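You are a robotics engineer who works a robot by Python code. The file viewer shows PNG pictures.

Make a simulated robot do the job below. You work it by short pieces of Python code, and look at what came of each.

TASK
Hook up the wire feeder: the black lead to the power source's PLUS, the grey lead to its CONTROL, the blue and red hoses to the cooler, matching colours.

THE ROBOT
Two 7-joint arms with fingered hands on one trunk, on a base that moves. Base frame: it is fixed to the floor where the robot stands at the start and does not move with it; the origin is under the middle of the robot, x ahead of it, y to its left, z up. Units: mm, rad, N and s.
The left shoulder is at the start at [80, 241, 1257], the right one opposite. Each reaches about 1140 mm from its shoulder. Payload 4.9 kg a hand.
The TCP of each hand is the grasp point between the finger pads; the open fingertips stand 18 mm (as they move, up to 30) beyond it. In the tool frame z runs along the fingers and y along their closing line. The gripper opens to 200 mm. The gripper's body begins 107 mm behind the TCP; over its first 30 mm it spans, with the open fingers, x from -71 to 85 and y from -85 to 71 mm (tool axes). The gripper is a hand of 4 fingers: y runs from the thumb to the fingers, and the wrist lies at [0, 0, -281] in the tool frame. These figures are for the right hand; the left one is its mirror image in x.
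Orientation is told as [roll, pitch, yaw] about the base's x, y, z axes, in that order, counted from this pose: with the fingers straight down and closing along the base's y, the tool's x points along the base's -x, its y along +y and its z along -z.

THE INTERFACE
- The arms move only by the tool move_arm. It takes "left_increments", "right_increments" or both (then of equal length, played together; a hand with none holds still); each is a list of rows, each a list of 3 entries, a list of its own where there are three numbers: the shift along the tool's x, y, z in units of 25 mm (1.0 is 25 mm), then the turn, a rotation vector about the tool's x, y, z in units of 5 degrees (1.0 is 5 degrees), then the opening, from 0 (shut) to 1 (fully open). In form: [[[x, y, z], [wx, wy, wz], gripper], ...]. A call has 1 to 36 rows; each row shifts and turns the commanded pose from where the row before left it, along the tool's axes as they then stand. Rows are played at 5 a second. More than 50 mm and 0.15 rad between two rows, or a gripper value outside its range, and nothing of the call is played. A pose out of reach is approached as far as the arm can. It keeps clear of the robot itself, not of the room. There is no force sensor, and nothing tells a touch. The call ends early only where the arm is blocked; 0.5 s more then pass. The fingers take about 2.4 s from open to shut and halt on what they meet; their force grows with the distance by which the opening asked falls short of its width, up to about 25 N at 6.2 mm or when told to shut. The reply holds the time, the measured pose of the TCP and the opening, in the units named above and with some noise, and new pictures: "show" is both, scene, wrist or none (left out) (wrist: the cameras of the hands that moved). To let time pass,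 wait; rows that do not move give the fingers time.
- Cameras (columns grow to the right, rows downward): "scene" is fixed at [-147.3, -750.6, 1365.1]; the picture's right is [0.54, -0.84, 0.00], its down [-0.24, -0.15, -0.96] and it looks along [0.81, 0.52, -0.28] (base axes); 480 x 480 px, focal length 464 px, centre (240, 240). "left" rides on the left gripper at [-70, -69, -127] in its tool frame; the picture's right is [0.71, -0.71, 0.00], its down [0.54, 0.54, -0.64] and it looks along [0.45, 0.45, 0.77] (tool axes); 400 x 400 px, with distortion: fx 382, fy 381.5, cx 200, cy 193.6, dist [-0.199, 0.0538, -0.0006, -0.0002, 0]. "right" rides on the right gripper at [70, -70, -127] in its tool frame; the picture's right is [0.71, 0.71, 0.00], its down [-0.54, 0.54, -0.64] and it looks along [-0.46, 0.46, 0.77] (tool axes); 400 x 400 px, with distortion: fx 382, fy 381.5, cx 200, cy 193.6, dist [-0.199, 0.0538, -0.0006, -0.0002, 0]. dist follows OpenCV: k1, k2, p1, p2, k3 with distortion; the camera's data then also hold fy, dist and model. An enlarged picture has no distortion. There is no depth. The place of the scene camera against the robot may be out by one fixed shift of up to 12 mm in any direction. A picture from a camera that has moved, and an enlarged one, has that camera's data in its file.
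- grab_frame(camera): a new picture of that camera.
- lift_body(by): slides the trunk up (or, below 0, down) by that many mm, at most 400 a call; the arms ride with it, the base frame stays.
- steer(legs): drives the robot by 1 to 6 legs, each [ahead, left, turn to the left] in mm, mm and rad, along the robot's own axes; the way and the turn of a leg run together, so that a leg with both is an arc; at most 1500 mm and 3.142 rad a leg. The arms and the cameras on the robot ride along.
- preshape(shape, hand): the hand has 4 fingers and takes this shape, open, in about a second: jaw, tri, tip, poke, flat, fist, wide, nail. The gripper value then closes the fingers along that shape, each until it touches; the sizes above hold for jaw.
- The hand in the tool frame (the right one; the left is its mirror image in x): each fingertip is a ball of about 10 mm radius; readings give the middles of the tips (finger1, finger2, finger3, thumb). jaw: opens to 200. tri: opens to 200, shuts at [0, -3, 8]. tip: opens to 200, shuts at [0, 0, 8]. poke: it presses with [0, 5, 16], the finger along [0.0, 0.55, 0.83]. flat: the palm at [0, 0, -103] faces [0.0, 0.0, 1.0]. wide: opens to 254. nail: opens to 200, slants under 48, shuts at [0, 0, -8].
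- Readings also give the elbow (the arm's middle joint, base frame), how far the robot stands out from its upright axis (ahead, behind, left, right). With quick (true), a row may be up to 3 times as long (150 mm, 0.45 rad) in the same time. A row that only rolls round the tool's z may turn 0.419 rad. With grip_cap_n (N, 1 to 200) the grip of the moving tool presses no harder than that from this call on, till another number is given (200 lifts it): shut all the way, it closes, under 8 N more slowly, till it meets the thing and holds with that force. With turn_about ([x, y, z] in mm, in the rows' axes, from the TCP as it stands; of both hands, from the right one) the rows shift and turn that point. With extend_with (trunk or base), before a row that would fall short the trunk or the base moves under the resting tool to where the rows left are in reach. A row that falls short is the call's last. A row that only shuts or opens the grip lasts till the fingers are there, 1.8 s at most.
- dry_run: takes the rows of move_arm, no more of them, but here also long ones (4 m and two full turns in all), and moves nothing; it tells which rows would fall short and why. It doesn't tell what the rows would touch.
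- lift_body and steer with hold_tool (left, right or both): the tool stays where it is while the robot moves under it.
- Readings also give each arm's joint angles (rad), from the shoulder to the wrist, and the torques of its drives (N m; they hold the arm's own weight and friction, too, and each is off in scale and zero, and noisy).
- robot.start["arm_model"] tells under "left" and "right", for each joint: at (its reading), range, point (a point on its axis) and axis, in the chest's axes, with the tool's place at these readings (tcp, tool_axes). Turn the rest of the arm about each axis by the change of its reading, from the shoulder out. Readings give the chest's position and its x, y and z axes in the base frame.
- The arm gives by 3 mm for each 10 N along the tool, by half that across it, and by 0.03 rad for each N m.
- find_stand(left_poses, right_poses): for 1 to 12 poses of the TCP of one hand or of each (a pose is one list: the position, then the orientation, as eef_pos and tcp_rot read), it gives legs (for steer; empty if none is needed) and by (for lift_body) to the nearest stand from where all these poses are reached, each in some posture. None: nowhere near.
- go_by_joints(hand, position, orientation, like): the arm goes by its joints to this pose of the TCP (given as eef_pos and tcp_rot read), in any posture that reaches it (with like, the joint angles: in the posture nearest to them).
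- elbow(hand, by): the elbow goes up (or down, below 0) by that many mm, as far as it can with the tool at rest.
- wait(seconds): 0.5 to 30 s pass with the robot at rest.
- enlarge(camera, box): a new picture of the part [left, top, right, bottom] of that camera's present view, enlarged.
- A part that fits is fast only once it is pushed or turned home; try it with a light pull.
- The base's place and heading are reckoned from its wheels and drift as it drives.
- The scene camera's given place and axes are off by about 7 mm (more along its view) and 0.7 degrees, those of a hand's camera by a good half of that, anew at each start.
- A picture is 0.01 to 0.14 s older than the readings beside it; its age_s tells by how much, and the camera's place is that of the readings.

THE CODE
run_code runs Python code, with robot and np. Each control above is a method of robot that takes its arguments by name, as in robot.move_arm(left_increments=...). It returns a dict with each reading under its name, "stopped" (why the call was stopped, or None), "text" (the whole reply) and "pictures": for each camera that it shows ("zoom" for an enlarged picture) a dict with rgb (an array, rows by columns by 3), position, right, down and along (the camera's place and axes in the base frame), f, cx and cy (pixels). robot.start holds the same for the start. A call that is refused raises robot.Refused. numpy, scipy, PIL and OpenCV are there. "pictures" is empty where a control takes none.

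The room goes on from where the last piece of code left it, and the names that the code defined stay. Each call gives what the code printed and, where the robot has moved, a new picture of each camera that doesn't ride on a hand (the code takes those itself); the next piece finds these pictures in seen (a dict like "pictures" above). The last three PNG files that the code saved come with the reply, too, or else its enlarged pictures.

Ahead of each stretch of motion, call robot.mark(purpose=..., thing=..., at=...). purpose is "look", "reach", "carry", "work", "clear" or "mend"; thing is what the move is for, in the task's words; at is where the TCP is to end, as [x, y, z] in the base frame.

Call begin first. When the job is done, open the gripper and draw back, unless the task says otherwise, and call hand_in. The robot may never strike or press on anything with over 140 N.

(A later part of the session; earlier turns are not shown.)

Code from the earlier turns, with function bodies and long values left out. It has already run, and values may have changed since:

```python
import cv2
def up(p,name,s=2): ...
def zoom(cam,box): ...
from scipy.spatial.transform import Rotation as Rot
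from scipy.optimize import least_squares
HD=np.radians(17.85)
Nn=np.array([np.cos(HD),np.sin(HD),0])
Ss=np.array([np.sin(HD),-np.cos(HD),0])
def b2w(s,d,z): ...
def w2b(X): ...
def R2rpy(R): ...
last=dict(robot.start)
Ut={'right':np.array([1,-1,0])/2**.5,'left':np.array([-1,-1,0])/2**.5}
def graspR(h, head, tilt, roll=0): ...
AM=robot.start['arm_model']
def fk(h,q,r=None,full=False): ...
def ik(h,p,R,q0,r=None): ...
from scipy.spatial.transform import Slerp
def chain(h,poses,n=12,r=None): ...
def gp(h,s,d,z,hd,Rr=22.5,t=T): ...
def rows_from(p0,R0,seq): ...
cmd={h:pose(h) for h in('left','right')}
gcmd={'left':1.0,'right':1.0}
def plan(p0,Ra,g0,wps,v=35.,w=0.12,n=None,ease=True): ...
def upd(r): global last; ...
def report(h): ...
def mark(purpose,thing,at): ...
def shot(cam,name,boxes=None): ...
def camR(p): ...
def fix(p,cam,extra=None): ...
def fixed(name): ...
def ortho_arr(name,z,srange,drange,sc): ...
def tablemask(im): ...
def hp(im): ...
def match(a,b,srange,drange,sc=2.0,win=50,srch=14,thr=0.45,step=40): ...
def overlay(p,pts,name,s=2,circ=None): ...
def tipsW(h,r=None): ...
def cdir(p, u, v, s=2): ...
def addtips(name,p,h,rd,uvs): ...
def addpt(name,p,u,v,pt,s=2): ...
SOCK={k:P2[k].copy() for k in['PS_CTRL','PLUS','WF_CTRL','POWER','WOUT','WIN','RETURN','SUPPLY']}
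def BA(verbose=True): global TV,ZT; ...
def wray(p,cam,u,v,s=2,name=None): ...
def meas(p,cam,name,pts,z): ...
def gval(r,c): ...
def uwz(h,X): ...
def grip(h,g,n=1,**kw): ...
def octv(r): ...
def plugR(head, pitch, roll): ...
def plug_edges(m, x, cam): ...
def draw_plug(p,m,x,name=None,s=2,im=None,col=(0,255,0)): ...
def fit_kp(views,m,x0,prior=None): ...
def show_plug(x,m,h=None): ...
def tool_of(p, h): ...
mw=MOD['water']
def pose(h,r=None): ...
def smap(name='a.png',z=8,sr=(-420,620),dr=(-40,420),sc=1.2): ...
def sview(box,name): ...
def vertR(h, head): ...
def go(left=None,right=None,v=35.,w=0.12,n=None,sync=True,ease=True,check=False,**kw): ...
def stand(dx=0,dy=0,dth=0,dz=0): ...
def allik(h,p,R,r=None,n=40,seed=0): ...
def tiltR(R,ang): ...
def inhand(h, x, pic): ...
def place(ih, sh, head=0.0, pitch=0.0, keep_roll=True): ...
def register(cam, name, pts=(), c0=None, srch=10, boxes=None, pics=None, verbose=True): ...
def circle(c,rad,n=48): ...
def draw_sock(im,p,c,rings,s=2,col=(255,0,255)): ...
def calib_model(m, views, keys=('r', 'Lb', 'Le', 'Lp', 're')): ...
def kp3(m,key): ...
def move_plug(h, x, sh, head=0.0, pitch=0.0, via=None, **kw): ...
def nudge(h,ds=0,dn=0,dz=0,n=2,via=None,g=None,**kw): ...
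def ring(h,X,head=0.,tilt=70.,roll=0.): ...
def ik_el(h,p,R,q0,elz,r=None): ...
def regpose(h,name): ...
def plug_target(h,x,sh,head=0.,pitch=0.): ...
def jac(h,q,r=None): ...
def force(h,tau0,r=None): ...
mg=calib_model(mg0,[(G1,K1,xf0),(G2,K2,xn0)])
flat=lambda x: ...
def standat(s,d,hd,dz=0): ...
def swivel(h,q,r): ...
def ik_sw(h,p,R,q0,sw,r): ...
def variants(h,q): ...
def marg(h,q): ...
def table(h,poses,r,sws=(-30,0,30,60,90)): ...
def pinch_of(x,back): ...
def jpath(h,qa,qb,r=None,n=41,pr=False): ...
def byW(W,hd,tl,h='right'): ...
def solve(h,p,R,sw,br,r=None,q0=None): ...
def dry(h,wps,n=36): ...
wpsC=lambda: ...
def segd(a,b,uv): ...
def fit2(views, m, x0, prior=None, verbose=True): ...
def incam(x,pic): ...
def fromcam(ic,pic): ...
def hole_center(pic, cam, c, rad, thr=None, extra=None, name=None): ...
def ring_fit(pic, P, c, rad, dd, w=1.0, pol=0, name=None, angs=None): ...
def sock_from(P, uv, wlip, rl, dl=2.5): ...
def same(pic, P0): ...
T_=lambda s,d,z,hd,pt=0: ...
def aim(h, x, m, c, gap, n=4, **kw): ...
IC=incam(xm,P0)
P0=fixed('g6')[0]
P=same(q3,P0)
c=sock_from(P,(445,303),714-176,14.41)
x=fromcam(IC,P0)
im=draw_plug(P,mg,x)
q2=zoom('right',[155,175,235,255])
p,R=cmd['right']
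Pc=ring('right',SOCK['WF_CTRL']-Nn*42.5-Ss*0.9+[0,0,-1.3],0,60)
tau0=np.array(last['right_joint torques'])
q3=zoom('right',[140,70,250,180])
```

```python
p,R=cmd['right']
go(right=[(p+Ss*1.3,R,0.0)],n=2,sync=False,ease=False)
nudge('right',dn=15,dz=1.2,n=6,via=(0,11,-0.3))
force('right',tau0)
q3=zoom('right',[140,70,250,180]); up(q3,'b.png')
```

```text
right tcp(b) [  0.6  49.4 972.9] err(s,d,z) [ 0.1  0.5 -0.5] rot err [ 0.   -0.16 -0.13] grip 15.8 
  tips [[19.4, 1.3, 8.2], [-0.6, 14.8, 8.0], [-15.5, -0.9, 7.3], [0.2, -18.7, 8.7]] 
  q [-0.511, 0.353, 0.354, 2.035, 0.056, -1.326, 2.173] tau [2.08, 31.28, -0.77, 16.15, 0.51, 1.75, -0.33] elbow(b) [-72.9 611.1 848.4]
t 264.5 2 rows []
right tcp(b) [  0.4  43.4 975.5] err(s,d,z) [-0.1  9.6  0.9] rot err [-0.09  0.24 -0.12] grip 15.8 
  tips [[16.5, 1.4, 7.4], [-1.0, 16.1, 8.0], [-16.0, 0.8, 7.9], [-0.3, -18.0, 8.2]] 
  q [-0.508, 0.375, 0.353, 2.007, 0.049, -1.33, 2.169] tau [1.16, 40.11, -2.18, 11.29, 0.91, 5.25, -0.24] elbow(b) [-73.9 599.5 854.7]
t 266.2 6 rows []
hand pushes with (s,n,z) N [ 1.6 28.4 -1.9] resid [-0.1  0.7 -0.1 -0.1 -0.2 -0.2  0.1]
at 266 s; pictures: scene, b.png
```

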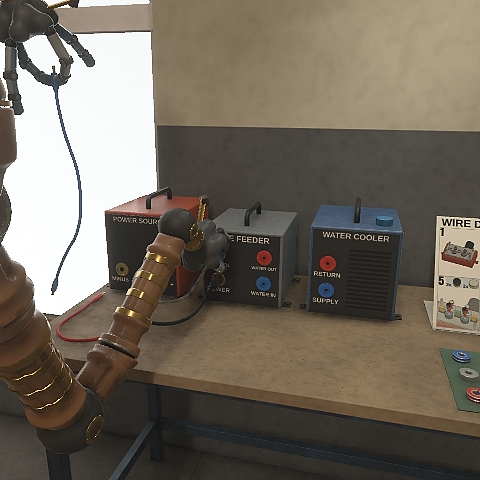

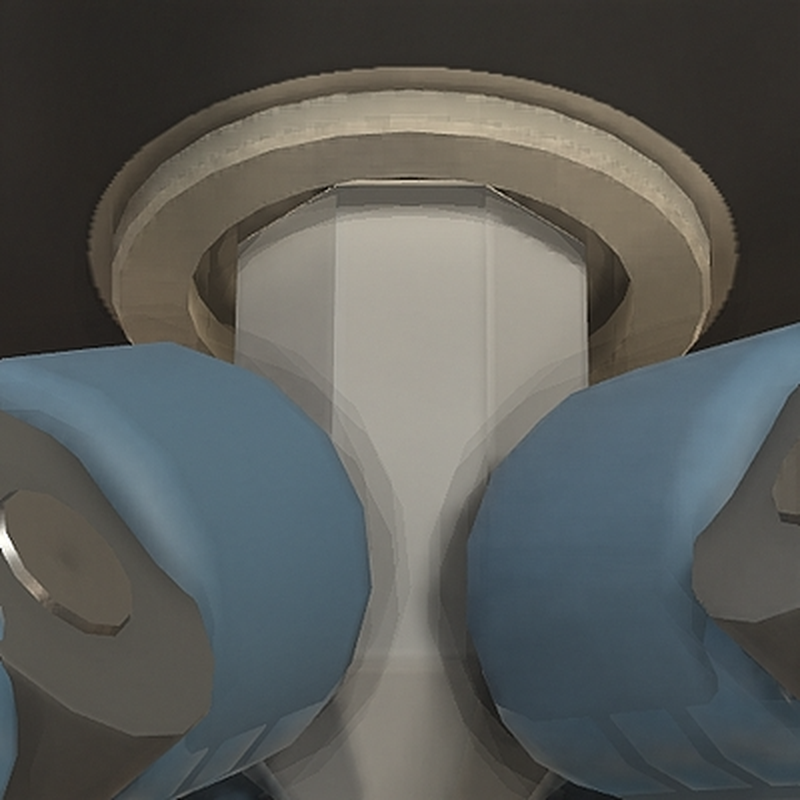

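```python
def holdR(h,a,upv,th):
    # tool axes for a plug with nose a, camera side upv, tool z leaning th from the nose
    a=np.array(a,float)/np.linalg.norm(a); upv=np.array(upv,float); upv=upv-(upv@a)*a; upv/=np.linalg.norm(upv); th=np.radians(th)
    z=a*np.cos(th)-upv*np.sin(th); u=a*np.sin(th)+upv*np.cos(th)
    Bw=np.c_[u,np.cross(z,u),z]; ut=Ut[h]; zt=np.array([0,0,1.]); return Bw@np.c_[ut,np.cross(zt,ut),zt].T
def take(h,X,az,lean,th):
    # az: where the wrist is, seen from the hose (deg; 0 = towards the panel, + = left); lean: nose leans away from the wrist
    w=np.cos(np.radians(az))*Nn-np.sin(np.radians(az))*Ss; l=np.radians(lean); a=-np.cos(l)*np.array([0,0,1.])-np.sin(l)*w
    R=holdR(h,a,w,th); return np.array(X)-R[:,2]*8,R
def tableB(h,poses,r,sws,br='B'):
    for nm,p,R in poses:
        out=[]
        for sw in sws:
            sg=1 if h=='right' else -1
            q,e=ik_sw(h,p,R,np.array([sg*sw/70,.7,-sg*sw/50,1.7,0.3,-1.0,1.0]),sw,r)
            v=sorted(variants(h,q),key=lambda v:v[5])[0 if br=='B' else 1]
            out.append('%d:'%sw+np.array2string(v[3:],precision=2)+'m%.2f@%d'%marg(h,v)+('!' if e>1 else ''))
        print(nm,' '.join(out))
X=b2w(120,290,960)
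tableB('right',[('az%d l%d'%(az,l),*take('right',X,az,l,32)) for az in (-150,-120,-90,-60,-30,0,30,60,90,120) for l in (0,20)],last,(-20,20,60,90))
tableB('right',[('SUPPLY roll%d'%ro,*ring('right',SOCK['SUPPLY']-Nn*24,0,58,ro)) for ro in (-45,0,45,90)],last,(-20,20,60,90))
print(AM['left']['range'],last['left_joint angles'])
Sh=sview([20,60,120,300],'a.png')
up(robot.grab_frame(camera='left')['pictures']['left'],'b.png')
Sh2=sview([35,260,75,300],'c.png')
```

```text
az-150 l0 -20:[ 2.22  0.25 -2.39 -1.77]m-0.91@1 20:[ 2.22  0.93 -2.01 -1.11]m-0.01@6 60:[ 2.22  1.26 -1.44 -0.82]m0.35@4 90:[ 2.22  1.42 -0.97 -0.7 ]m0.35@4
az-150 l20 -20:[ 2.26  0.68 -2.16 -1.69]m-0.82@1 20:[ 2.26  1.09 -1.65 -1.27]m0.03@1 60:[ 2.26  1.3  -1.04 -1.03]m0.31@1 90:[ 2.26  1.39 -0.57 -0.88]m0.31@4
az-120 l0 -20:[ 2.    0.38 -2.55 -2.16]m-0.55@6 20:[ 2.    1.17 -2.12 -1.56]m-0.11@6 60:[ 2.    1.56 -1.52 -1.43]m0.48@6 90:[ 2.    1.83 -1.07 -1.49]m0.57@4
az-120 l20 -20:[ 1.93  0.87 -2.43 -1.95]m-0.42@6 20:[ 1.93  1.42 -1.88 -1.66]m0.12@6 60:[ 1.93  1.8  -1.29 -1.69]m0.50@1 90:[ 1.93  2.17 -0.89 -1.89]m0.50@1
az-90 l0 -20:[ 1.77  0.29 -2.7  -2.66]m-0.69@6 20:[ 1.77  1.26 -2.29 -2.  ]m-0.28@6 60:[ 1.77  1.71 -1.74 -1.95]m0.27@6 90:[ 1.77  2.04 -1.34 -2.07]m0.65@2
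az-90 l20 -20:[ 1.59  0.84 -2.66 -2.31]m-1.25@1 20:[ 1.59  1.54 -2.18 -2.03]m-0.17@6 60:[ 1.59  1.98 -1.68 -2.13]m0.33@6 90:[ 1.59  2.35 -1.36 -2.34]m0.51@5
az-60 l0 -20:[ 1.57 -0.1  -2.78  2.9 ]m-0.77@6 20:[ 1.57  1.2  -2.49 -2.48]m-0.48@6 60:[ 1.57  1.73 -1.98 -2.41]m0.03@6 90:[-2.95  1.82 -2.39  0.46]m-2.98@4!
az-60 l20 -20:[ 1.29  0.41 -2.84 -2.99]m-0.83@6 20:[ 1.29  1.46 -2.48 -2.43]m-0.48@6 60:[ 1.29  1.97 -2.06 -2.51]m-0.05@6 90:[ 1.29  2.32 -1.78 -2.7 ]m0.22@6
az-30 l0 -20:[ 1.47 -0.65 -2.76  2.04]m-0.75@6 20:[ 1.47  0.97 -2.66 -3.05]m-0.66@6 60:[ 1.47  1.63 -2.2  -2.86]m-0.19@6 90:[ 1.47  1.97 -1.85 -2.95]m0.05@7
az-30 l20 -20:[ 1.11 -0.56 -2.86  2.14]m-0.85@6 20:[ 1.11  1.11 -2.74 -3.01]m-0.73@6 60:[ 1.11  1.78 -2.37 -2.93]m-0.36@6 90:[ 1.11  2.13 -2.1  -3.06]m-0.10@6
az0 l0 -20:[ 1.49 -1.05 -2.62  1.33]m-0.62@6 20:[ 1.49  0.51 -2.77  2.47]m-0.77@6 60:[ 1.49  1.45 -2.36  2.96]m-0.35@6 90:[ 1.49  1.81 -2.    2.93]m0.01@6
az0 l20 -20:[ 1.14 -1.23 -2.68  1.27]m-0.68@6 20:[ 1.14  0.31 -2.88  2.28]m-0.87@6 60:[ 1.14  1.46 -2.57  2.88]m-0.56@6 90:[ 1.14  1.86 -2.28  2.84]m-0.27@6
az30 l0 -20:[ 1.62 -1.23 -2.44  0.78]m-0.43@6 20:[ 1.62 -0.03 -2.77  1.61]m-0.76@6 60:[ 1.62  1.21 -2.45  2.48]m-0.45@6 90:[ 1.62  1.62 -2.07  2.55]m-0.06@6
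az30 l20 -20:[ 1.36 -1.5  -2.41  0.75]m-0.40@6 20:[ 1.36 -0.57 -2.8   1.2 ]m-0.80@6 60:[ 1.36  1.06 -2.67  2.36]m-0.67@6 90:[ 1.36  1.58 -2.35  2.5 ]m-0.34@6
az60 l0 -20:[ 1.82 -1.25 -2.24  0.32]m-0.23@6 20:[ 1.82 -0.34 -2.66  0.95]m-0.66@6 60:[ 1.82  0.96 -2.47  1.97]m-0.46@6 90:[ 1.82  1.4  -2.07  2.18]m-0.06@6
az60 l20 -20:[ 1.67 -1.53 -2.1   0.37]m-0.10@6 20:[ 1.67 -0.87 -2.6   0.63]m-0.60@6 60:[ 1.67  0.62 -2.68  1.79]m-0.67@6 90:[ 1.67  1.29 -2.35  2.18]m-0.34@6
az90 l0 -20:[ 2.06 -1.12 -2.08 -0.12]m-0.07@6 20:[ 2.06 -0.37 -2.51  0.48]m-0.51@6 60:[ 2.06  0.74 -2.39  1.45]m-0.38@6 90:[ 2.06  1.18 -2.    1.77]m0.01@6
az90 l20 -20:[ 2.02 -1.36 -1.82  0.  ]m0.19@6 20:[ 2.02 -0.85 -2.37  0.31]m-0.36@6 60:[ 2.02  0.26 -2.56  1.26]m-0.55@6 90:[ 2.02  0.96 -2.29  1.83]m-0.28@6
az120 l0 -20:[ 2.26 -0.85 -2.01 -0.57]m0.00@6 20:[ 2.26 -0.18 -2.34  0.12]m-0.34@6 60:[ 2.26  0.63 -2.19  0.95]m-0.18@6 90:[ 2.26  0.99 -1.83  1.32]m0.18@6
az120 l20 -20:[ 2.33 -0.98 -1.61 -0.42]m0.24@4 20:[ 2.33 -0.61 -2.09  0.06]m-0.08@6 60:[ 2.33  0.09 -2.27  0.84]m-0.26@6 90:[ 2.33  0.6  -2.09  1.41]m-0.09@6
SUPPLY roll-45 -20:[ 1.66  0.03 -0.85  1.12]m0.90@4 20:[ 1.66  0.01 -0.85  1.83]m0.90@4 60:[ 1.66 -0.02 -0.85  2.54]m0.46@7 90:[ 1.66 -0.03 -0.86  3.07]m-0.07@7
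SUPPLY roll0 -20:[ 1.54  0.36 -1.3   1.56]m0.71@6 20:[ 1.54  0.67 -1.05  2.04]m0.96@6 60:[ 1.54  0.85 -0.69  2.51]m0.49@7 90:[ 1.54  0.79 -0.41  3.  ]m0.00@7
SUPPLY roll45 -20:[ 1.23  0.8  -1.46  1.98]m0.54@6 20:[ 1.23  1.31 -1.1   2.19]m0.81@7 60:[ 1.23  1.88 -0.69  2.18]m0.82@7 90:[ 1.23  2.61 -0.45  1.82]m0.25@5
SUPPLY roll90 -20:[ 0.83  1.26 -1.46  2.31]m0.55@6 20:[ 0.83  1.9  -1.17  2.3 ]m0.70@7 60:[ 0.83  2.65 -0.95  2.09]m0.22@5 90:[ 0.83 -3.   -0.92  1.83]m-0.14@5
[[-1.8675, 1.8675], [-1.15192, 2.16421], [-2.56563, 2.56563], [0.03491, 2.56563], [-2.86234, 2.86234], [-2.00713, 2.00713], [-3.00197, 3.00197]] [1.007, 2.079, -0.836, 2.011, -1.244, 1.782, -0.309]
at 266 s; pictures: a.png, b.png, c.png
```

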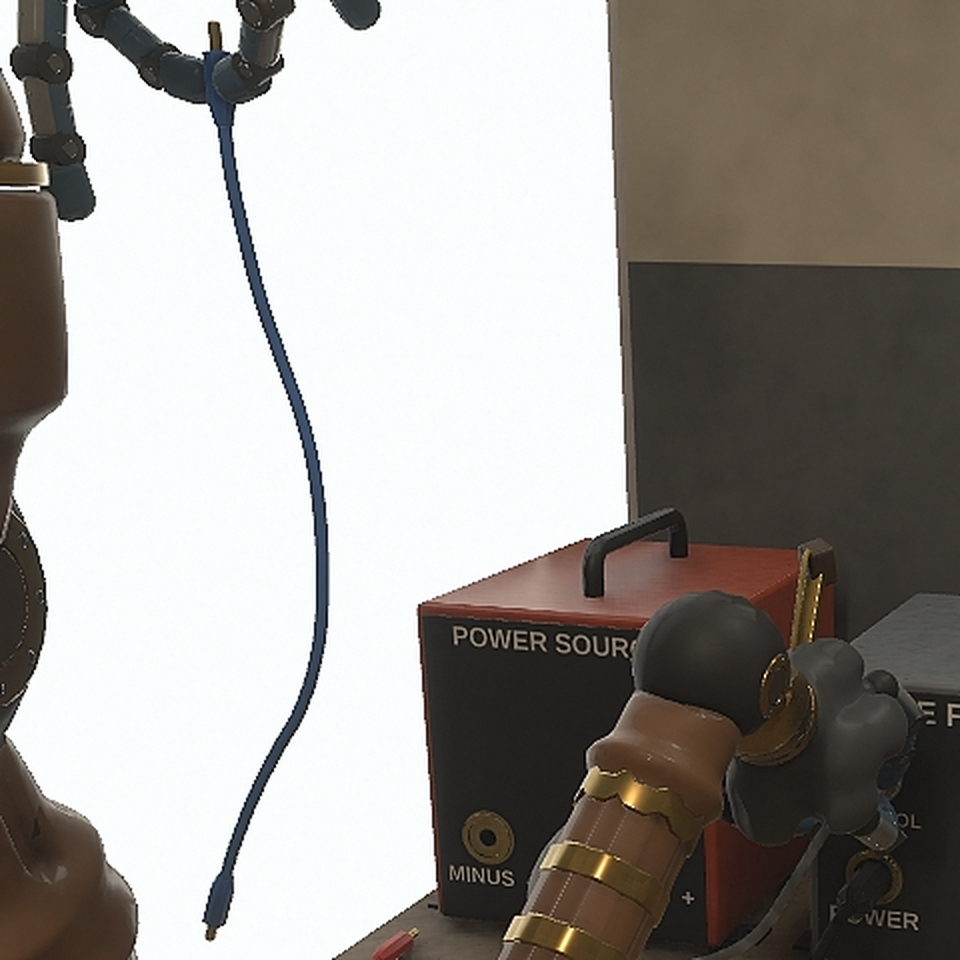

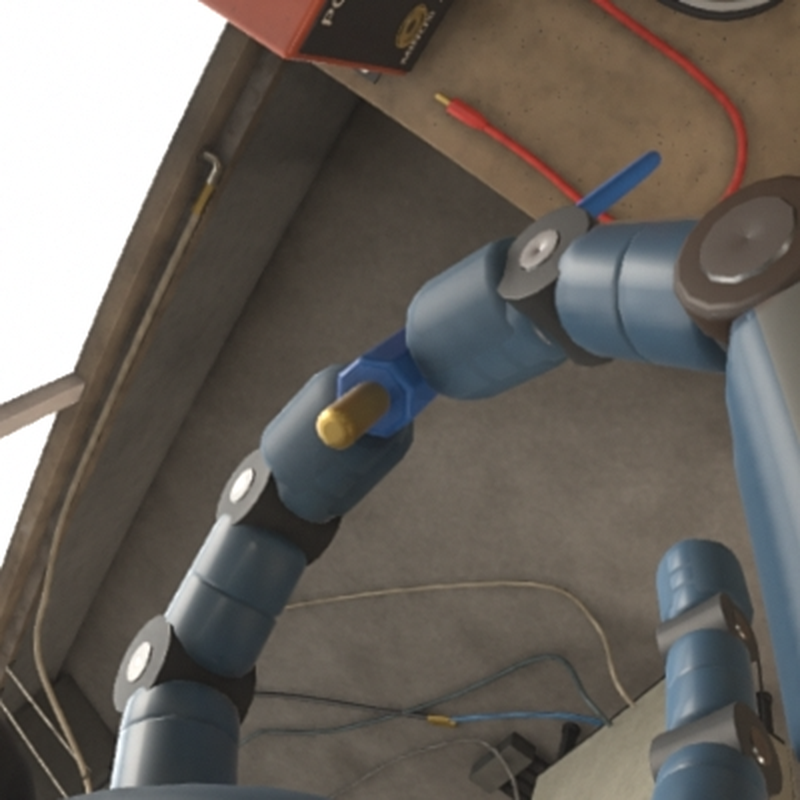

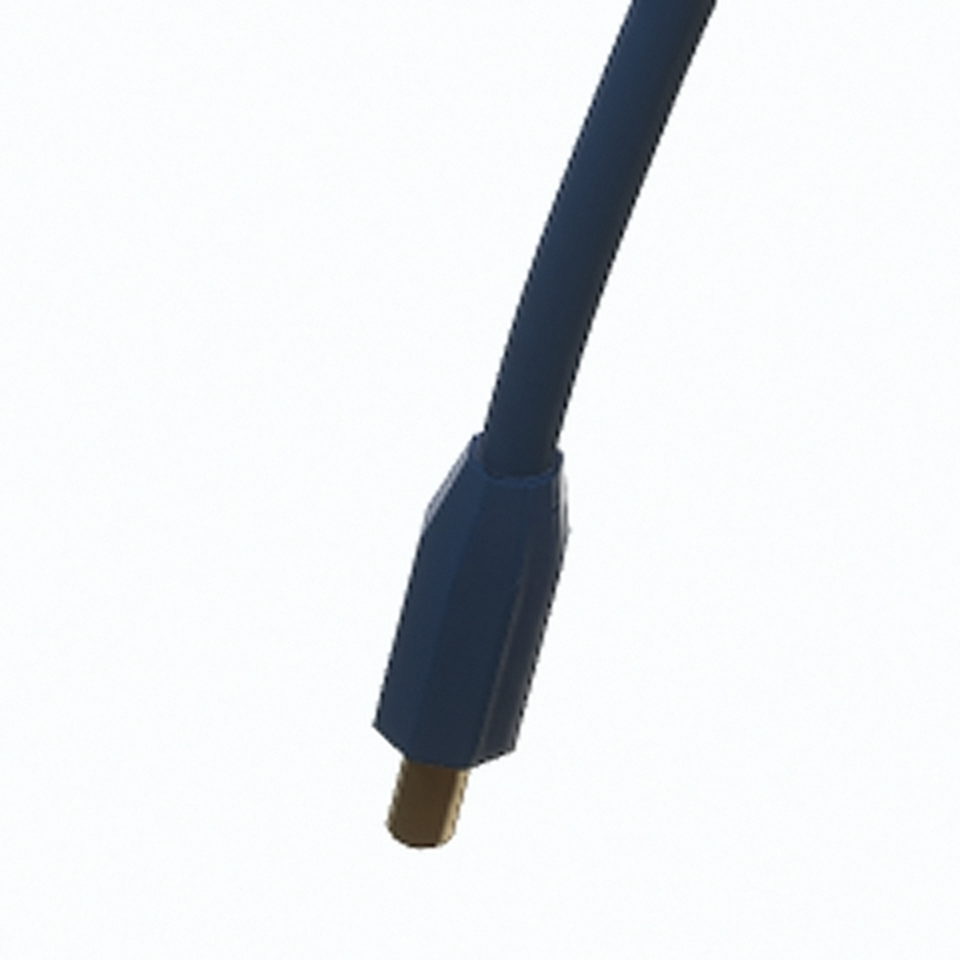

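```python
pl=robot.grab_frame(camera='left')['pictures']['left']; PL=fix(pl,'left')
print(mw)
def ray2(P,u,v):
    if P.get('dist') is not None:
        K=np.array([[P['f'],0,P['cx']],[0,P.get('fy',P['f']),P['cy']],[0,0,1.]]); x,y=cv2.undistortPoints(np.array([[[u/2,v/2]]],float),K,np.array(P['dist'],float))[0,0]; d=np.array([x,y,1.]); d/=np.linalg.norm(d)
    else: d=cdir(P,u,v)
    return np.array(P['position']),camR(P)@d
def tri(*rays):
    A=sum(np.eye(3)-np.outer(d,d) for o,d in rays); b=sum((np.eye(3)-np.outer(d,d))@o for o,d in rays); X=np.linalg.solve(A,b)
    return X,max(np.linalg.norm(np.cross(X-o,d)) for o,d in rays)
for uv in [(320,530),(322,590),(318,650),(305,700)]:
    X,e_=tri(ray2(PL,655,158),ray2(Sh,*uv)); print(uv,w2b(X),round(e_,1))
print('left tcp',w2b(pose('left')[0]),'z',pose('left')[1][:,2]@Ss,pose('left')[1][:,2]@Nn,'x',pose('left')[1][:,0]@Ss,pose('left')[1][:,0]@Nn,'swivel',swivel('left',np.array(last['left_joint angles']),last))
X=b2w(130,270,930)
for br in 'AB':
    print(br)
    tableB('left',[('az%d l%d'%(az,l),*take('left',X,az,l,25)) for az in (45,90,135) for l in (-10,)],last,(20,60,90,120),br)
    tableB('left',[('WIN roll%d'%ro,*ring('left',SOCK['WIN']-Nn*24,0,62,ro)) for ro in (-30,0,30)],last,(20,60,90,120),br)
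```

```text
{'r': 7.4, 'Lb': 27.0, 'Lc': 12.6, 'rc': 4.8, 'Le': 12.7, 're': 4.8, 'Lp': 16.3, 'rp': 3.6}
(320, 530) [-263.5  233.  1168.7] 0.2
(322, 590) [-265.2  233.3 1133.1] 0.4
(318, 650) [-268.3  234.4 1096.9] 2.4
(305, 700) [-273.2  236.9 1066.7] 6.7
left tcp [-311.8  217.5 1411.3] z 0.12158333946376187 0.4500355436271537 x -0.23082961235398622 -0.8540510482164511 swivel 94.83779110225883
A
az45 l-10 20:[ 1.3  -2.46  2.02  1.32]m-0.01@6 60:[ 1.3  -1.84  1.65  1.56]m0.35@6 90:[ 1.3  -1.43  1.33  1.58]m0.65@2 120:[ 1.3  -0.97  1.03  1.46]m0.36@2
az90 l-10 20:[ 1.5  -2.62  1.98  2.11]m0.03@6 60:[ 1.5  -2.03  1.62  2.45]m0.39@6 90:[ 1.5  -1.67  1.26  2.55]m0.45@7 120:[ 1.49 -1.28  0.9   2.51]m0.32@2
az135 l-10 20:[ 1.53 -2.85  2.02  2.86]m-0.84@1 60:[ 1.53 -2.22  1.73 -2.99]m0.01@7 90:[ 1.53 -1.85  1.4  -2.83]m-1.26@1 120:[ 1.53 -1.5   1.03 -2.79]m0.22@7
WIN roll-30 20:[1.33 2.55 1.19 0.79]m-0.94@1 60:[1.33 2.97 1.36 1.22]m-0.10@5 90:[ 1.33 -2.98  1.36  1.56]m-0.12@5 120:[ 1.33 -2.66  1.25  1.89]m0.20@5
WIN roll0 20:[1.09 2.48 1.4  0.41]m0.38@5 60:[1.09 3.04 1.54 0.75]m-0.18@5 90:[ 1.09 -2.82  1.51  1.03]m0.05@5 120:[ 1.09 -2.4   1.36  1.27]m0.40@3
WIN roll30 20:[0.67 2.33 1.48 0.13]m0.52@6 60:[0.67 2.98 1.59 0.34]m-0.12@5 90:[ 0.67 -2.81  1.58  0.51]m0.06@5 120:[ 0.67 -2.32  1.48  0.66]m0.41@3
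B
az45 l-10 20:[ 1.3   0.68 -2.02 -1.82]m-0.01@6 60:[ 1.3   1.3  -1.65 -1.58]m0.35@6 90:[ 1.3   1.71 -1.33 -1.56]m0.65@2 120:[ 1.3   2.17 -1.03 -1.69]m0.36@2
az90 l-10 20:[ 1.5   0.53 -1.98 -1.03]m0.03@6 60:[ 1.5   1.11 -1.62 -0.69]m0.39@6 90:[ 1.5   1.47 -1.26 -0.59]m0.65@2 120:[ 1.49  1.87 -0.9  -0.63]m0.32@2
az135 l-10 20:[ 1.53  0.29 -2.02 -0.28]m-0.84@1 60:[ 1.53  0.92 -1.73  0.15]m0.27@6 90:[ 1.53  1.29 -1.4   0.31]m-1.26@1 120:[ 1.53  1.64 -1.03  0.36]m0.31@2
WIN roll-30 20:[ 1.33 -0.59 -1.19 -2.35]m-0.94@1 60:[ 1.33 -0.18 -1.36 -1.92]m0.65@6 90:[ 1.33  0.16 -1.36 -1.58]m0.65@6 120:[ 1.33  0.48 -1.25 -1.26]m0.38@3
WIN roll0 20:[ 1.09 -0.66 -1.4  -2.73]m0.27@7 60:[ 1.09 -0.1  -1.54 -2.39]m0.47@6 90:[ 1.09  0.33 -1.51 -2.11]m0.50@6 120:[ 1.09  0.74 -1.36 -1.87]m0.40@3
WIN roll30 20:[ 0.67 -0.81 -1.48 -3.01]m-0.01@7 60:[ 0.67 -0.16 -1.59 -2.8 ]m0.20@7 90:[ 0.67  0.34 -1.58 -2.63]m0.37@7 120:[ 0.67  0.82 -1.48 -2.48]m0.41@3
at 266 s; pictures: none, as the robot has not moved
```

```python
XT=b2w(110,300,935); AZ=-85
wv=np.cos(np.radians(AZ))*Nn-np.sin(np.radians(AZ))*Ss
pt,Rt=take('right',XT,AZ,-8,25); preT=(pt+wv*110+[0,0,10],Rt)
tableB('right',[('take',pt,Rt),('pre',*preT)],last,(20,40,60,90),'A')
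tableB('right',[('SUPPLY roll%d'%ro,*ring('right',SOCK['SUPPLY']-Nn*24,0,65,ro)) for ro in (0,20,45)],last,(0,20,40,60,90),'A')
p,R=cmd['right']; lift=(p-Nn*35+[0,0,45],R)
def byWr(W,hd,tl,roll):
    R=graspR('right',HD+np.radians(hd),np.radians(tl))@Rot.from_rotvec([0,0,np.radians(roll)]).as_matrix(); return b2w(*W)+R[:,2]*281,R
print(np.degrees(Rot.from_matrix(graspR('right',HD+np.radians(95),np.radians(17)).T@Rt).as_rotvec()))
cands=[]
for h1,t1 in [(-35,95),(-40,105),(-30,110)]:
  for t2 in (100,110,120):
    for t3,h3 in [(85,35),(100,30)]:
        wps=[lift,byWr((50,380,1120),h1,t1,15),byWr((130,380,1120),-12,t2,45),byWr((210,360,1150),h3,t3,90),byWr((280,320,1190),75,45,145),preT]
        tx=dry('right',wps,36)['text'].split('\n')[0]
        print(h1,t1,t2,t3,tx[:130].replace('right hand would fall short','short'))
        if 'every row' in tx: cands.append(wps)
```

```text
take 20:[ 1.9  -2.17  2.39  1.02]m-0.38@6 40:[ 1.9  -1.87  2.12  1.18]m-0.12@6 60:[ 1.9  -1.66  1.84  1.24]m0.17@6 90:[ 1.9  -1.37  1.4   1.22]m0.61@6
pre 20:[ 1.7  -2.23  2.38  0.77]m-0.38@6 40:[ 1.7  -1.9   2.15  0.94]m-0.14@6 60:[ 1.7  -1.65  1.88  1.  ]m0.13@6 90:[ 1.7  -1.32  1.48  0.97]m0.53@6
SUPPLY roll0 0:[ 1.55 -2.51  1.06 -1.41]m0.35@5 20:[ 1.55 -2.41  0.9  -1.17]m0.46@5 40:[ 1.55 -2.34  0.72 -0.92]m0.52@5 60:[ 1.55 -2.34  0.54 -0.62]m0.52@5 90:[ 1.55 -2.69  0.3   0.15]m0.17@5
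SUPPLY roll20 0:[ 1.46 -2.31  1.13 -1.24]m0.55@5 20:[ 1.46 -2.15  0.94 -1.06]m0.71@5 40:[ 1.46 -2.    0.73 -0.91]m0.86@5 60:[ 1.46 -1.87  0.5  -0.76]m0.78@1 90:[ 1.46 -1.73  0.15 -0.5 ]m0.75@3
SUPPLY roll45 0:[ 1.31 -2.06  1.17 -1.04]m0.80@5 20:[ 1.31 -1.83  0.97 -0.95]m1.03@5 40:[ 1.31 -1.58  0.75 -0.91]m0.90@1 60:[ 1.31 -1.27  0.53 -0.96]m0.80@1 90:[ 1.31 -0.32  0.29 -1.54]m0.76@3
[   0.   -0. -180.]
-35 95 100 85 every row is in reach
-35 95 100 100 every row is in reach
-35 95 110 85 every row is in reach
-35 95 110 100 every row is in reach
-35 95 120 85 every row is in reach
-35 95 120 100 short: row 25, 26, 27, 28, 29, 30, 31, 32, 33, 34, 35, 36 (row 25: joint 6, 7 at its end (1 is at the should
-40 105 100 85 every row is in reach
-40 105 100 100 every row is in reach
-40 105 110 85 every row is in reach
-40 105 110 100 every row is in reach
-40 105 120 85 every row is in reach
-40 105 120 100 short: row 25, 26, 27, 28, 29, 30, 31, 32, 33, 34, 35, 36 (row 25: joint 6, 7 at its end (1 is at the should
-30 110 100 85 every row is in reach
-30 110 100 100 every row is in reach
-30 110 110 85 every row is in reach
-30 110 110 100 every row is in reach
-30 110 120 85 every row is in reach
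-30 110 120 100 short: row 25, 26, 27, 28, 29, 30, 31, 32 (row 25: joint 6, 7 at its end (1 is at the shoulder); short by 16
at 266 s; pictures: scene
```

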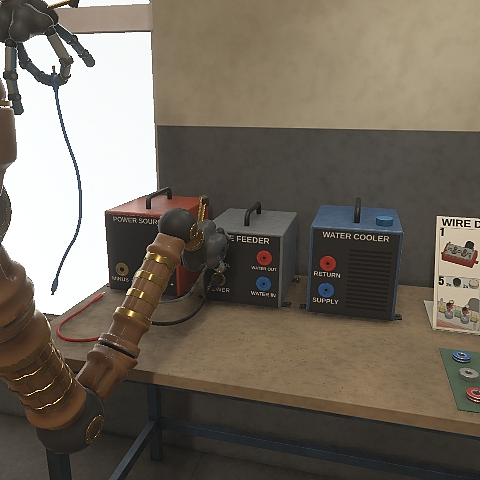

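```python
best=None
for h1,t1,t2,t3 in [(-10,65,62,55),(-15,70,72,62),(-20,78,80,68),(-25,85,88,72),(-30,90,95,78),(-35,95,100,85)]:
    wps=[lift,byWr((50,370,1130),h1,t1,15),byWr((130,370,1140),-8,t2,45),byWr((210,355,1160),35,t3,90),byWr((280,320,1195),75,40,145),preT]
    tx=dry('right',wps,36)['text'].split('\n')[0]; print(h1,t1,t2,t3,tx[:130].replace('right hand would fall short','short'))
    if 'every row' in tx and best is None: best=wps
sq=plan(*pose('right'),gcmd['right'],[(a,b,None) for a,b in best],35.,0.12,36,False)
print([np.round(w2b(s_[0])).tolist() for s_ in sq[::3]], max(np.linalg.norm(r_[1])*np.radians(5) for r_ in rows_from(*pose('right'),sq)))
```

```text
-10 65 62 55 every row is in reach
-15 70 72 62 every row is in reach
-20 78 80 68 every row is in reach
-25 85 88 72 every row is in reach
-30 90 95 78 every row is in reach
-35 95 100 85 every row is in reach
[[-2.0, 57.0, 1004.0], [33.0, 92.0, 1017.0], [101.0, 121.0, 1011.0], [146.0, 125.0, 1009.0], [164.0, 124.0, 1008.0], [137.0, 132.0, 1005.0], [96.0, 149.0, 1002.0], [76.0, 174.0, 998.0], [77.0, 216.0, 992.0], [90.0, 259.0, 985.0], [119.0, 277.0, 976.0], [174.0, 288.0, 963.0]] 0.08539390148428525
at 266 s; pictures: scene
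```

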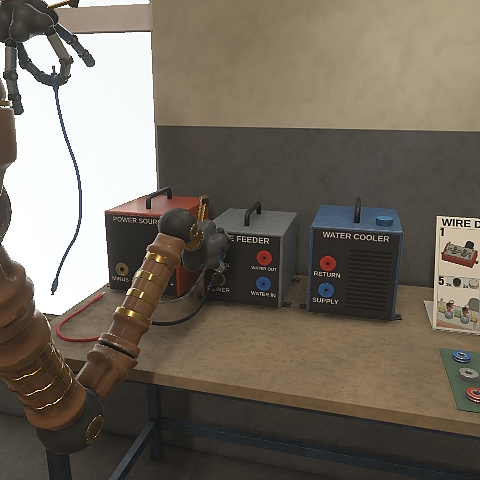

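```python
sl=Slerp([0,1],Rot.from_matrix([lift[1],preT[1]]))
opts=[]
for bump in (0,10,20,30):
    mid=[]
    for f_,pos in ((0.3,(95,150,1020)),(0.62,(175,225,995))):
        Rm=sl(f_).as_matrix(); zz=Rm[:,2]; ax=np.cross(zz,[0,0,1.]); ax/=np.linalg.norm(ax)
        mid.append((b2w(*pos),Rot.from_rotvec(ax*np.radians(bump)).as_matrix()@Rm))
    wps=[lift]+mid+[preT]; tx=dry('right',wps,30)['text'].split('\n')[0]; print(bump,tx[:140])
    if 'every row' in tx: opts.append(wps)
```

```text
0 every row is in reach
10 every row is in reach
20 every row is in reach
30 every row is in reach
at 266 s; pictures: scene
```

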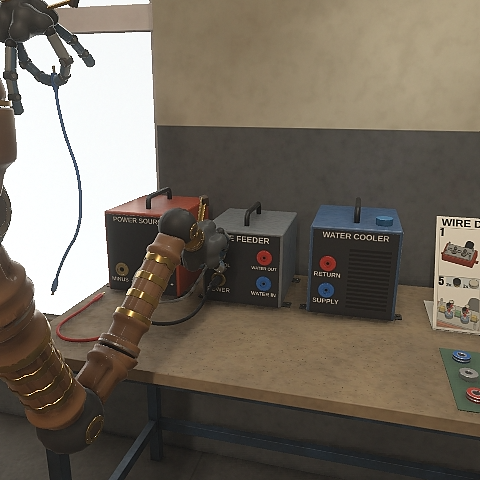

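```python
def probe(h,wps,n=28,rolls=(1.6,-3.2)):
    st=pose(h); sq=plan(*st,gcmd[h],[(a,b,None) for a,b in wps],35.,0.12,n,False); rows=rows_from(*st,sq); out=[]
    for ro in rolls:
        ex=[[[0,0,0],[0,0,float(np.degrees(ro)/5/8)],gcmd[h]]]*8
        out.append(robot.dry_run(**{h+'_increments':rows+ex})['text'].split('\n')[0][:120].replace(h+' hand would fall short','short'))
    return out
for w_ in opts+[best]: print(probe('right',w_))
```

```text
['short: row 32, 33, 34, 35, 36 (row 32: joint 7 at its end (1 is at the shoulder); short by 0.0 mm ', 'every row is in reach']
['short: row 32, 33, 34, 35, 36 (row 32: joint 7 at its end (1 is at the shoulder); short by 0.0 mm ', 'every row is in reach']
['short: row 32, 33, 34, 35, 36 (row 32: joint 7 at its end (1 is at the shoulder); short by 0.0 mm ', 'every row is in reach']
['short: row 32, 33, 34, 35, 36 (row 32: joint 7 at its end (1 is at the shoulder); short by 0.0 mm ', 'every row is in reach']
['short: row 32, 33, 34, 35, 36 (row 32: joint 7 at its end (1 is at the shoulder); short by 1.0 mm ', 'every row is in reach']
at 266 s; pictures: scene
```

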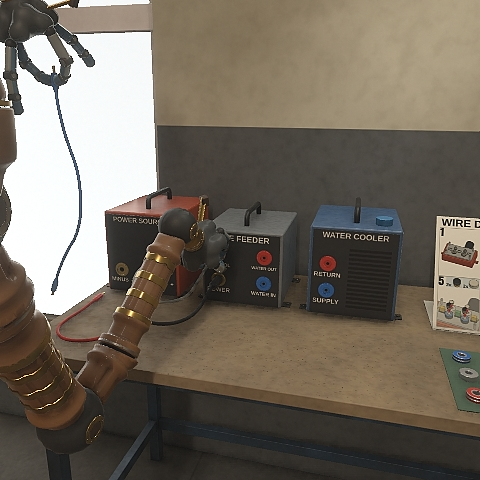

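```python
good=[]
for h1,t1 in [(-35,95),(-45,105),(-50,115),(-35,115)]:
  for t2 in (105,115,125):
    for t3,h3 in [(95,35),(115,30)]:
      for ro in (0.,1.):
        wps=[lift,byWr((50,380,1120),h1,t1,15*ro-10*(1-ro)),byWr((130,380,1120),-12,t2,45*ro),byWr((210,360,1150),h3,t3,90*ro+35*(1-ro)),byWr((280,320,1190),75,45,145*ro+120*(1-ro)),preT]
        tx=probe('right',wps,28,(1.6,))[0]
        print(h1,t1,t2,t3,ro,tx[:100])
        if 'every row' in tx: good.append(((h1,t1,t2,t3,ro),wps))
```

```text
-35 95 105 95 0.0 short: row 25, 26, 27, 28, 29, 30, 31, 32, 33, 34, 35, 36 (row 25: joint 5, 7 at its end (1 is at 
-35 95 105 95 1.0 short: row 32, 33, 34, 35, 36 (row 32: joint 7 at its end (1 is at the shoulder); short by 0.0 mm 
-35 95 105 115 0.0 short: row 25, 26, 27, 28, 29, 30, 31, 32, 33, 34, 35, 36 (row 25: joint 5, 7 at its end (1 is at 
-35 95 105 115 1.0 short: row 18, 19, 20, 21, 22, 23, 24, 25, 26, 27, 28, 29, 30, 31, 32, 33, 34, 35, 36 (row 18: joi
-35 95 115 95 0.0 short: row 20, 21, 22, 23, 24, 25, 26, 27, 28, 29, 30, 31, 32, 33, 34, 35, 36 (row 20: joint 6, 7 
-35 95 115 95 1.0 short: row 32, 33, 34, 35, 36 (row 32: joint 7 at its end (1 is at the shoulder); short by 1.0 mm 
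-35 95 115 115 0.0 short: row 26, 27, 28, 29, 30, 31, 32, 33, 34, 35, 36 (row 26: joint 5, 7 at its end (1 is at the 
-35 95 115 115 1.0 short: row 19, 20, 21, 22, 23, 24, 25, 26, 27, 28, 29, 30, 31, 32, 33, 34, 35, 36 (row 19: joint 6
-35 95 125 95 0.0 short: row 26, 27, 28, 29, 30, 31, 32, 33, 34, 35, 36 (row 26: joint 5, 7 at its end (1 is at the 
-35 95 125 95 1.0 short: row 20, 21, 22, 23, 24, 25, 26, 27, 28, 29, 30, 31, 32, 33, 34, 35, 36 (row 20: joint 6, 7 
-35 95 125 115 0.0 short: row 20, 21, 22, 23, 24, 25, 26, 27, 28, 29, 30, 31, 32, 33, 34, 35, 36 (row 20: joint 6, 7 
-35 95 125 115 1.0 short: row 19, 20, 21, 22, 23, 24, 25, 26, 27, 28, 29, 30, 31, 32, 33, 34, 35, 36 (row 19: joint 6
-45 105 105 95 0.0 short: row 26, 27, 28, 29, 30, 31, 32, 33, 34, 35, 36 (row 26: joint 5, 7 at its end (1 is at the 
-45 105 105 95 1.0 short: row 32, 33, 34, 35, 36 (row 32: joint 7 at its end (1 is at the shoulder); short by 1.0 mm 
-45 105 105 115 0.0 short: row 20, 21, 22, 23, 24, 25, 26, 27, 28, 29, 30, 31, 32, 33, 34, 35, 36 (row 20: joint 6, 7 
-45 105 105 115 1.0 short: row 19, 20, 21, 22, 23, 24, 25, 26, 27, 28, 29, 30, 31, 32, 33, 34, 35, 36 (row 19: joint 6
-45 105 115 95 0.0 short: row 21, 22, 23, 24, 25, 26, 27, 28, 29, 30, 31, 32, 33, 34, 35, 36 (row 21: joint 6, 7 at i
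-45 105 115 95 1.0 short: row 20, 21, 22, 23, 24, 25, 26, 27, 28, 29, 30, 31, 32, 33, 34, 35, 36 (row 20: joint 6, 7 
-45 105 115 115 0.0 short: row 21, 22, 23, 24, 25, 26, 27, 28, 29, 30, 31, 32, 33, 34, 35, 36 (row 21: joint 6, 7 at i
-45 105 115 115 1.0 short: row 19, 20, 21, 22, 23, 24, 25, 26, 27, 28, 29, 30, 31, 32, 33, 34, 35, 36 (row 19: joint 6
-45 105 125 95 0.0 short: row 26, 27, 28, 29, 30, 31, 32, 33, 34, 35, 36 (row 26: joint 5, 7 at its end (1 is at the 
-45 105 125 95 1.0 short: row 20, 21, 22, 23, 24, 25, 26, 27, 28, 29, 30, 31, 32, 33, 34, 35, 36 (row 20: joint 6, 7 
-45 105 125 115 0.0 short: row 21, 22, 23, 24, 25, 26, 27, 28, 29, 30, 31, 32, 33, 34, 35, 36 (row 21: joint 6, 7 at i
-45 105 125 115 1.0 short: row 20, 21, 22, 23, 24, 25, 26, 27, 28, 29, 30, 31, 32, 33, 34, 35, 36 (row 20: joint 6, 7 
-50 115 105 95 0.0 short: row 26, 27, 28, 29, 30, 31, 32, 33, 34, 35, 36 (row 26: joint 5, 7 at its end (1 is at the 
-50 115 105 95 1.0 short: row 32, 33, 34, 35, 36 (row 32: joint 7 at its end (1 is at the shoulder); short by 1.0 mm 
-50 115 105 115 0.0 short: row 21, 22, 23, 24, 25, 26, 27, 28, 29, 30, 31, 32, 33, 34, 35, 36 (row 21: joint 6, 7 at i
-50 115 105 115 1.0 short: row 20, 21, 22, 23, 24, 25, 26, 27, 28, 29, 30, 31, 32, 33, 34, 35, 36 (row 20: joint 6, 7 
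-50 115 115 95 0.0 short: row 26, 27, 28, 29, 30, 31, 32, 33, 34, 35, 36 (row 26: joint 5, 7 at its end (1 is at the 
-50 115 115 95 1.0 short: row 20, 21, 22, 23, 24, 25, 26, 27, 28, 29, 30, 31, 32, 33, 34, 35, 36 (row 20: joint 6, 7 
-50 115 115 115 0.0 short: row 21, 22, 23, 24, 25, 26, 27, 28, 29, 30, 31, 32, 33, 34, 35, 36 (row 21: joint 6, 7 at i
-50 115 115 115 1.0 short: row 20, 21, 22, 23, 24, 25, 26, 27, 28, 29, 30, 31, 32, 33, 34, 35, 36 (row 20: joint 6, 7 
-50 115 125 95 0.0 short: row 26, 27, 28, 29, 30, 31, 32, 33, 34, 35, 36 (row 26: joint 5, 7 at its end (1 is at the 
-50 115 125 95 1.0 short: row 21, 22, 23, 24, 25, 26, 27, 28, 29, 30, 31, 32, 33, 34, 35, 36 (row 21: joint 6, 7 at i
-50 115 125 115 0.0 short: row 21, 22, 23, 24, 25, 26, 27, 28, 29, 30, 31, 32, 33, 34, 35, 36 (row 21: joint 6, 7 at i
-50 115 125 115 1.0 short: row 20, 21, 22, 23, 24, 25, 26, 27, 28, 29, 30, 31, 32, 33, 34, 35, 36 (row 20: joint 6, 7 
-35 115 105 95 0.0 short: row 26, 27, 28, 29, 30, 31, 32, 33, 34, 35, 36 (row 26: joint 5, 7 at its end (1 is at the 
-35 115 105 95 1.0 short: row 32, 33, 34, 35, 36 (row 32: joint 7 at its end (1 is at the shoulder); short by 1.0 mm 
-35 115 105 115 0.0 short: row 20, 21, 22, 23, 24, 25, 26, 27, 28, 29, 30, 31, 32, 33, 34, 35, 36 (row 20: joint 6, 7 
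-35 115 105 115 1.0 short: row 19, 20, 21, 22, 23, 24, 25, 26, 27, 28, 29, 30, 31, 32, 33, 34, 35, 36 (row 19: joint 6
-35 115 115 95 0.0 short: row 26, 27, 28, 29, 30, 31, 32, 33, 34, 35, 36 (row 26: joint 5, 7 at its end (1 is at the 
-35 115 115 95 1.0 short: row 32, 33, 34, 35, 36 (row 32: joint 7 at its end (1 is at the shoulder); short by 1.0 mm 
-35 115 115 115 0.0 short: row 20, 21, 22, 23, 24, 25, 26, 27, 28, 29, 30, 31, 32, 33, 34, 35, 36 (row 20: joint 6, 7 
-35 115 115 115 1.0 short: row 19, 20, 21, 22, 23, 24, 25, 26, 27, 28, 29, 30, 31, 32, 33, 34, 35, 36 (row 19: joint 6
-35 115 125 95 0.0 short: row 26, 27, 28, 29, 30, 31, 32, 33, 34, 35, 36 (row 26: joint 5, 7 at its end (1 is at the 
-35 115 125 95 1.0 short: row 20, 21, 22, 23, 24, 25, 26, 27, 28, 29, 30, 31, 32, 33, 34, 35, 36 (row 20: joint 6, 7 
-35 115 125 115 0.0 short: row 21, 22, 23, 24, 25, 26, 27, 28, 29, 30, 31, 32, 33, 34, 35, 36 (row 21: joint 6, 7 at i
-35 115 125 115 1.0 short: row 19, 20, 21, 22, 23, 24, 25, 26, 27, 28, 29, 30, 31, 32, 33, 34, 35, 36 (row 19: joint 6
at 266 s; pictures: scene
```

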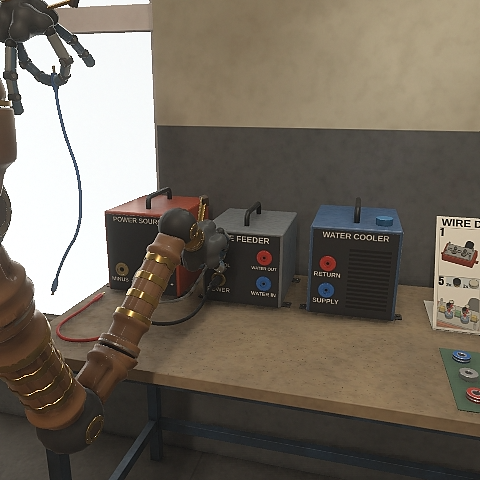

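```python
rs=np.random.RandomState(1); res=[]
qT,_=solve('right',*preT,75,'A',q0=np.array([1.,1.2,-1.6,1.7,-1.5,1.6,1.])); print(qT)
def rotd(A,B): return np.degrees(Rot.from_matrix(A.T@B).magnitude())
for i in range(260):
    W1=(rs.uniform(20,200),rs.uniform(300,400),rs.uniform(1020,1180)); h1=rs.uniform(-45,10); t1=rs.uniform(65,105); r1=rs.uniform(-20,30)
    pa,Ra=byWr(W1,h1,t1,r1); b=w2b(pa)
    if b[1]<110 or b[2]<990: continue
    qa,e=solve('right',pa,Ra,5,'B',q0=np.array([0.,.5,0,1.9,0,-1,2.]))
    if e>1 or marg('right',qa)[0]<0.15: continue
    for f_ in (0.55,0.7,0.85,1.0):
        qb=qa+(qT-qa)*f_
        if qb[5]<0.3: continue
        # same wrist angles, arm put back on the way to the waiting pose
        Wb=b2w(*(np.array(W1)*(1-f_)+np.array([300,300,1210])*f_))
        s=least_squares(lambda z:np.r_[fk('right',np.r_[z,qb[4:]],last,True)[2][5]-Wb,3*(swivel('right',np.r_[z,qb[4:]],last)-(5+70*f_))],qb[:4]); qb=np.r_[s.x,qb[4:]]
        pb,Rb=fk('right',qb); dev,sink,L=jpath('right',qa,qb,n=15)
        if w2b(pb)[1]<110: continue
        tot=np.linalg.norm(pa-lift[0])+L+np.linalg.norm(pb-preT[0])
        res.append((tot+2*max(0,dev-150),dev,L,W1,h1,t1,r1,f_,qa,qb,pa,Ra,pb,Rb))
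res.sort(key=lambda r_:r_[0])
for r_ in res[:10]: print(np.round(r_[:3]),np.round(r_[3]),np.round(r_[4:8],1),np.array2string(r_[8],precision=2),np.array2string(r_[9],precision=2),np.round(w2b(r_[10])),np.round(w2b(r_[12])))
jpath('right',res[0][8],res[0][9],pr=True)
```

```text
[ 1.1  1.3 -1.4  1.7 -1.5  1.7  1. ]
[839. 118. 380.] [  23.  397. 1035.] [ 1.3 92.4  4.4  0.6] [ 0.88  0.09 -1.05  2.19  0.28 -0.63  2.29] [ 1.08  0.77 -1.27  2.02 -0.69  0.64  1.58] [  16.  117. 1047.] [ -44.  208. 1243.]
[886. 135. 440.] [  64.  391. 1027.] [ 7.3 87.3 -1.2  0.6] [ 0.79  0.1  -0.86  2.14  0.56 -0.74  1.97] [ 1.09  0.78 -1.25  1.99 -0.57  0.59  1.43] [  29.  113. 1014.] [  -5.  194. 1260.]
[927. 180. 485.] [  23.  397. 1035.] [ 1.3 92.4  4.4  0.7] [ 0.88  0.09 -1.05  2.19  0.28 -0.63  2.29] [ 1.11  0.96 -1.32  1.94 -0.96  0.99  1.39] [  16.  117. 1047.] [ -43.  227. 1128.]
[937. 137. 442.] [  93.  398. 1071.] [ 9.  90.5 -1.2  0.6] [ 0.54  0.15 -0.55  2.19  0.67 -0.82  1.94] [ 1.09  0.8  -1.21  1.99 -0.52  0.55  1.42] [  49.  120. 1073.] [  17.  193. 1289.]
[940. 134. 454.] [  81.  399. 1081.] [  9.6  85.8 -11.4   0.6] [ 0.51  0.15 -0.54  2.21  0.59 -0.91  1.82] [ 1.08  0.8  -1.21  2.   -0.55  0.51  1.37] [  34.  123. 1060.] [  16.  187. 1292.]
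[945. 134. 436.] [  69.  390. 1088.] [ 8.1 91.5 11.1  0.6] [ 0.41  0.18 -0.47  2.21  0.56 -0.81  2.25] [ 1.06  0.81 -1.2   2.   -0.57  0.56  1.56] [  29.  111. 1096.] [  -1.  194. 1291.]
[970. 142. 415.] [  70.  379. 1037.] [-20.4 101.3  -5.3   0.6] [ 0.57  0.13 -0.64  2.12 -0.27 -0.48  2.56] [ 1.08  0.79 -1.24  1.97 -0.94  0.71  1.7 ] [ 166.  121. 1092.] [ -27.  180. 1198.]
[995. 149. 434.] [ 144.  383. 1023.] [ -3.7 104.6  17.4   0.6] [ 0.61  0.15 -0.53  2.05  0.79 -0.43  2.09] [ 1.11  0.79 -1.22  1.92 -0.47  0.73  1.49] [ 161.  112. 1094.] [  22.  209. 1265.]
[997. 141. 449.] [  88.  397. 1117.] [ 0.6 88.  11.4  0.6] [ 0.38  0.22 -0.39  2.24  0.41 -0.92  2.37] [ 1.07  0.82 -1.18  2.   -0.64  0.51  1.62] [  85.  117. 1107.] [  16.  183. 1300.]
[999. 140. 469.] [  41.  395. 1092.] [-13.2  81.3  -8.1   0.6] [ 0.4   0.16 -0.52  2.24 -0.03 -0.96  2.31] [ 1.06  0.8  -1.21  2.02 -0.83  0.49  1.59] [ 104.  124. 1050.] [  -9.  171. 1268.]
   [  16.  117. 1047.] wr [  23.  397. 1035.] el [-11. 746. 814.] dev 0
   [  47.  112. 1092.] wr [  38.  388. 1044.] el [ 18. 736. 819.] dev 46
   [  67.  113. 1137.] wr [  52.  380. 1053.] el [ 46. 728. 826.] dev 81
   [  76.  119. 1181.] wr [  68.  373. 1062.] el [ 75. 721. 835.] dev 105
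   [  74.  129. 1221.] wr [  83.  367. 1071.] el [103. 715. 846.] dev 117
   [  63.  142. 1253.] wr [  98.  361. 1081.] el [131. 710. 859.] dev 117
   [  45.  156. 1275.] wr [ 113.  356. 1091.] el [158. 707. 873.] dev 106
   [  21.  170. 1285.] wr [ 128.  352. 1100.] el [184. 705. 889.] dev 86
   [  -3.  184. 1284.] wr [ 144.  349. 1111.] el [210. 704. 907.] dev 62
   [ -26.  197. 1269.] wr [ 160.  346. 1121.] el [234. 705. 926.] dev 33
   [ -44.  208. 1243.] wr [ 175.  344. 1131.] el [257. 707. 947.] dev 0
at 266 s; pictures: none, as the robot has not moved
```

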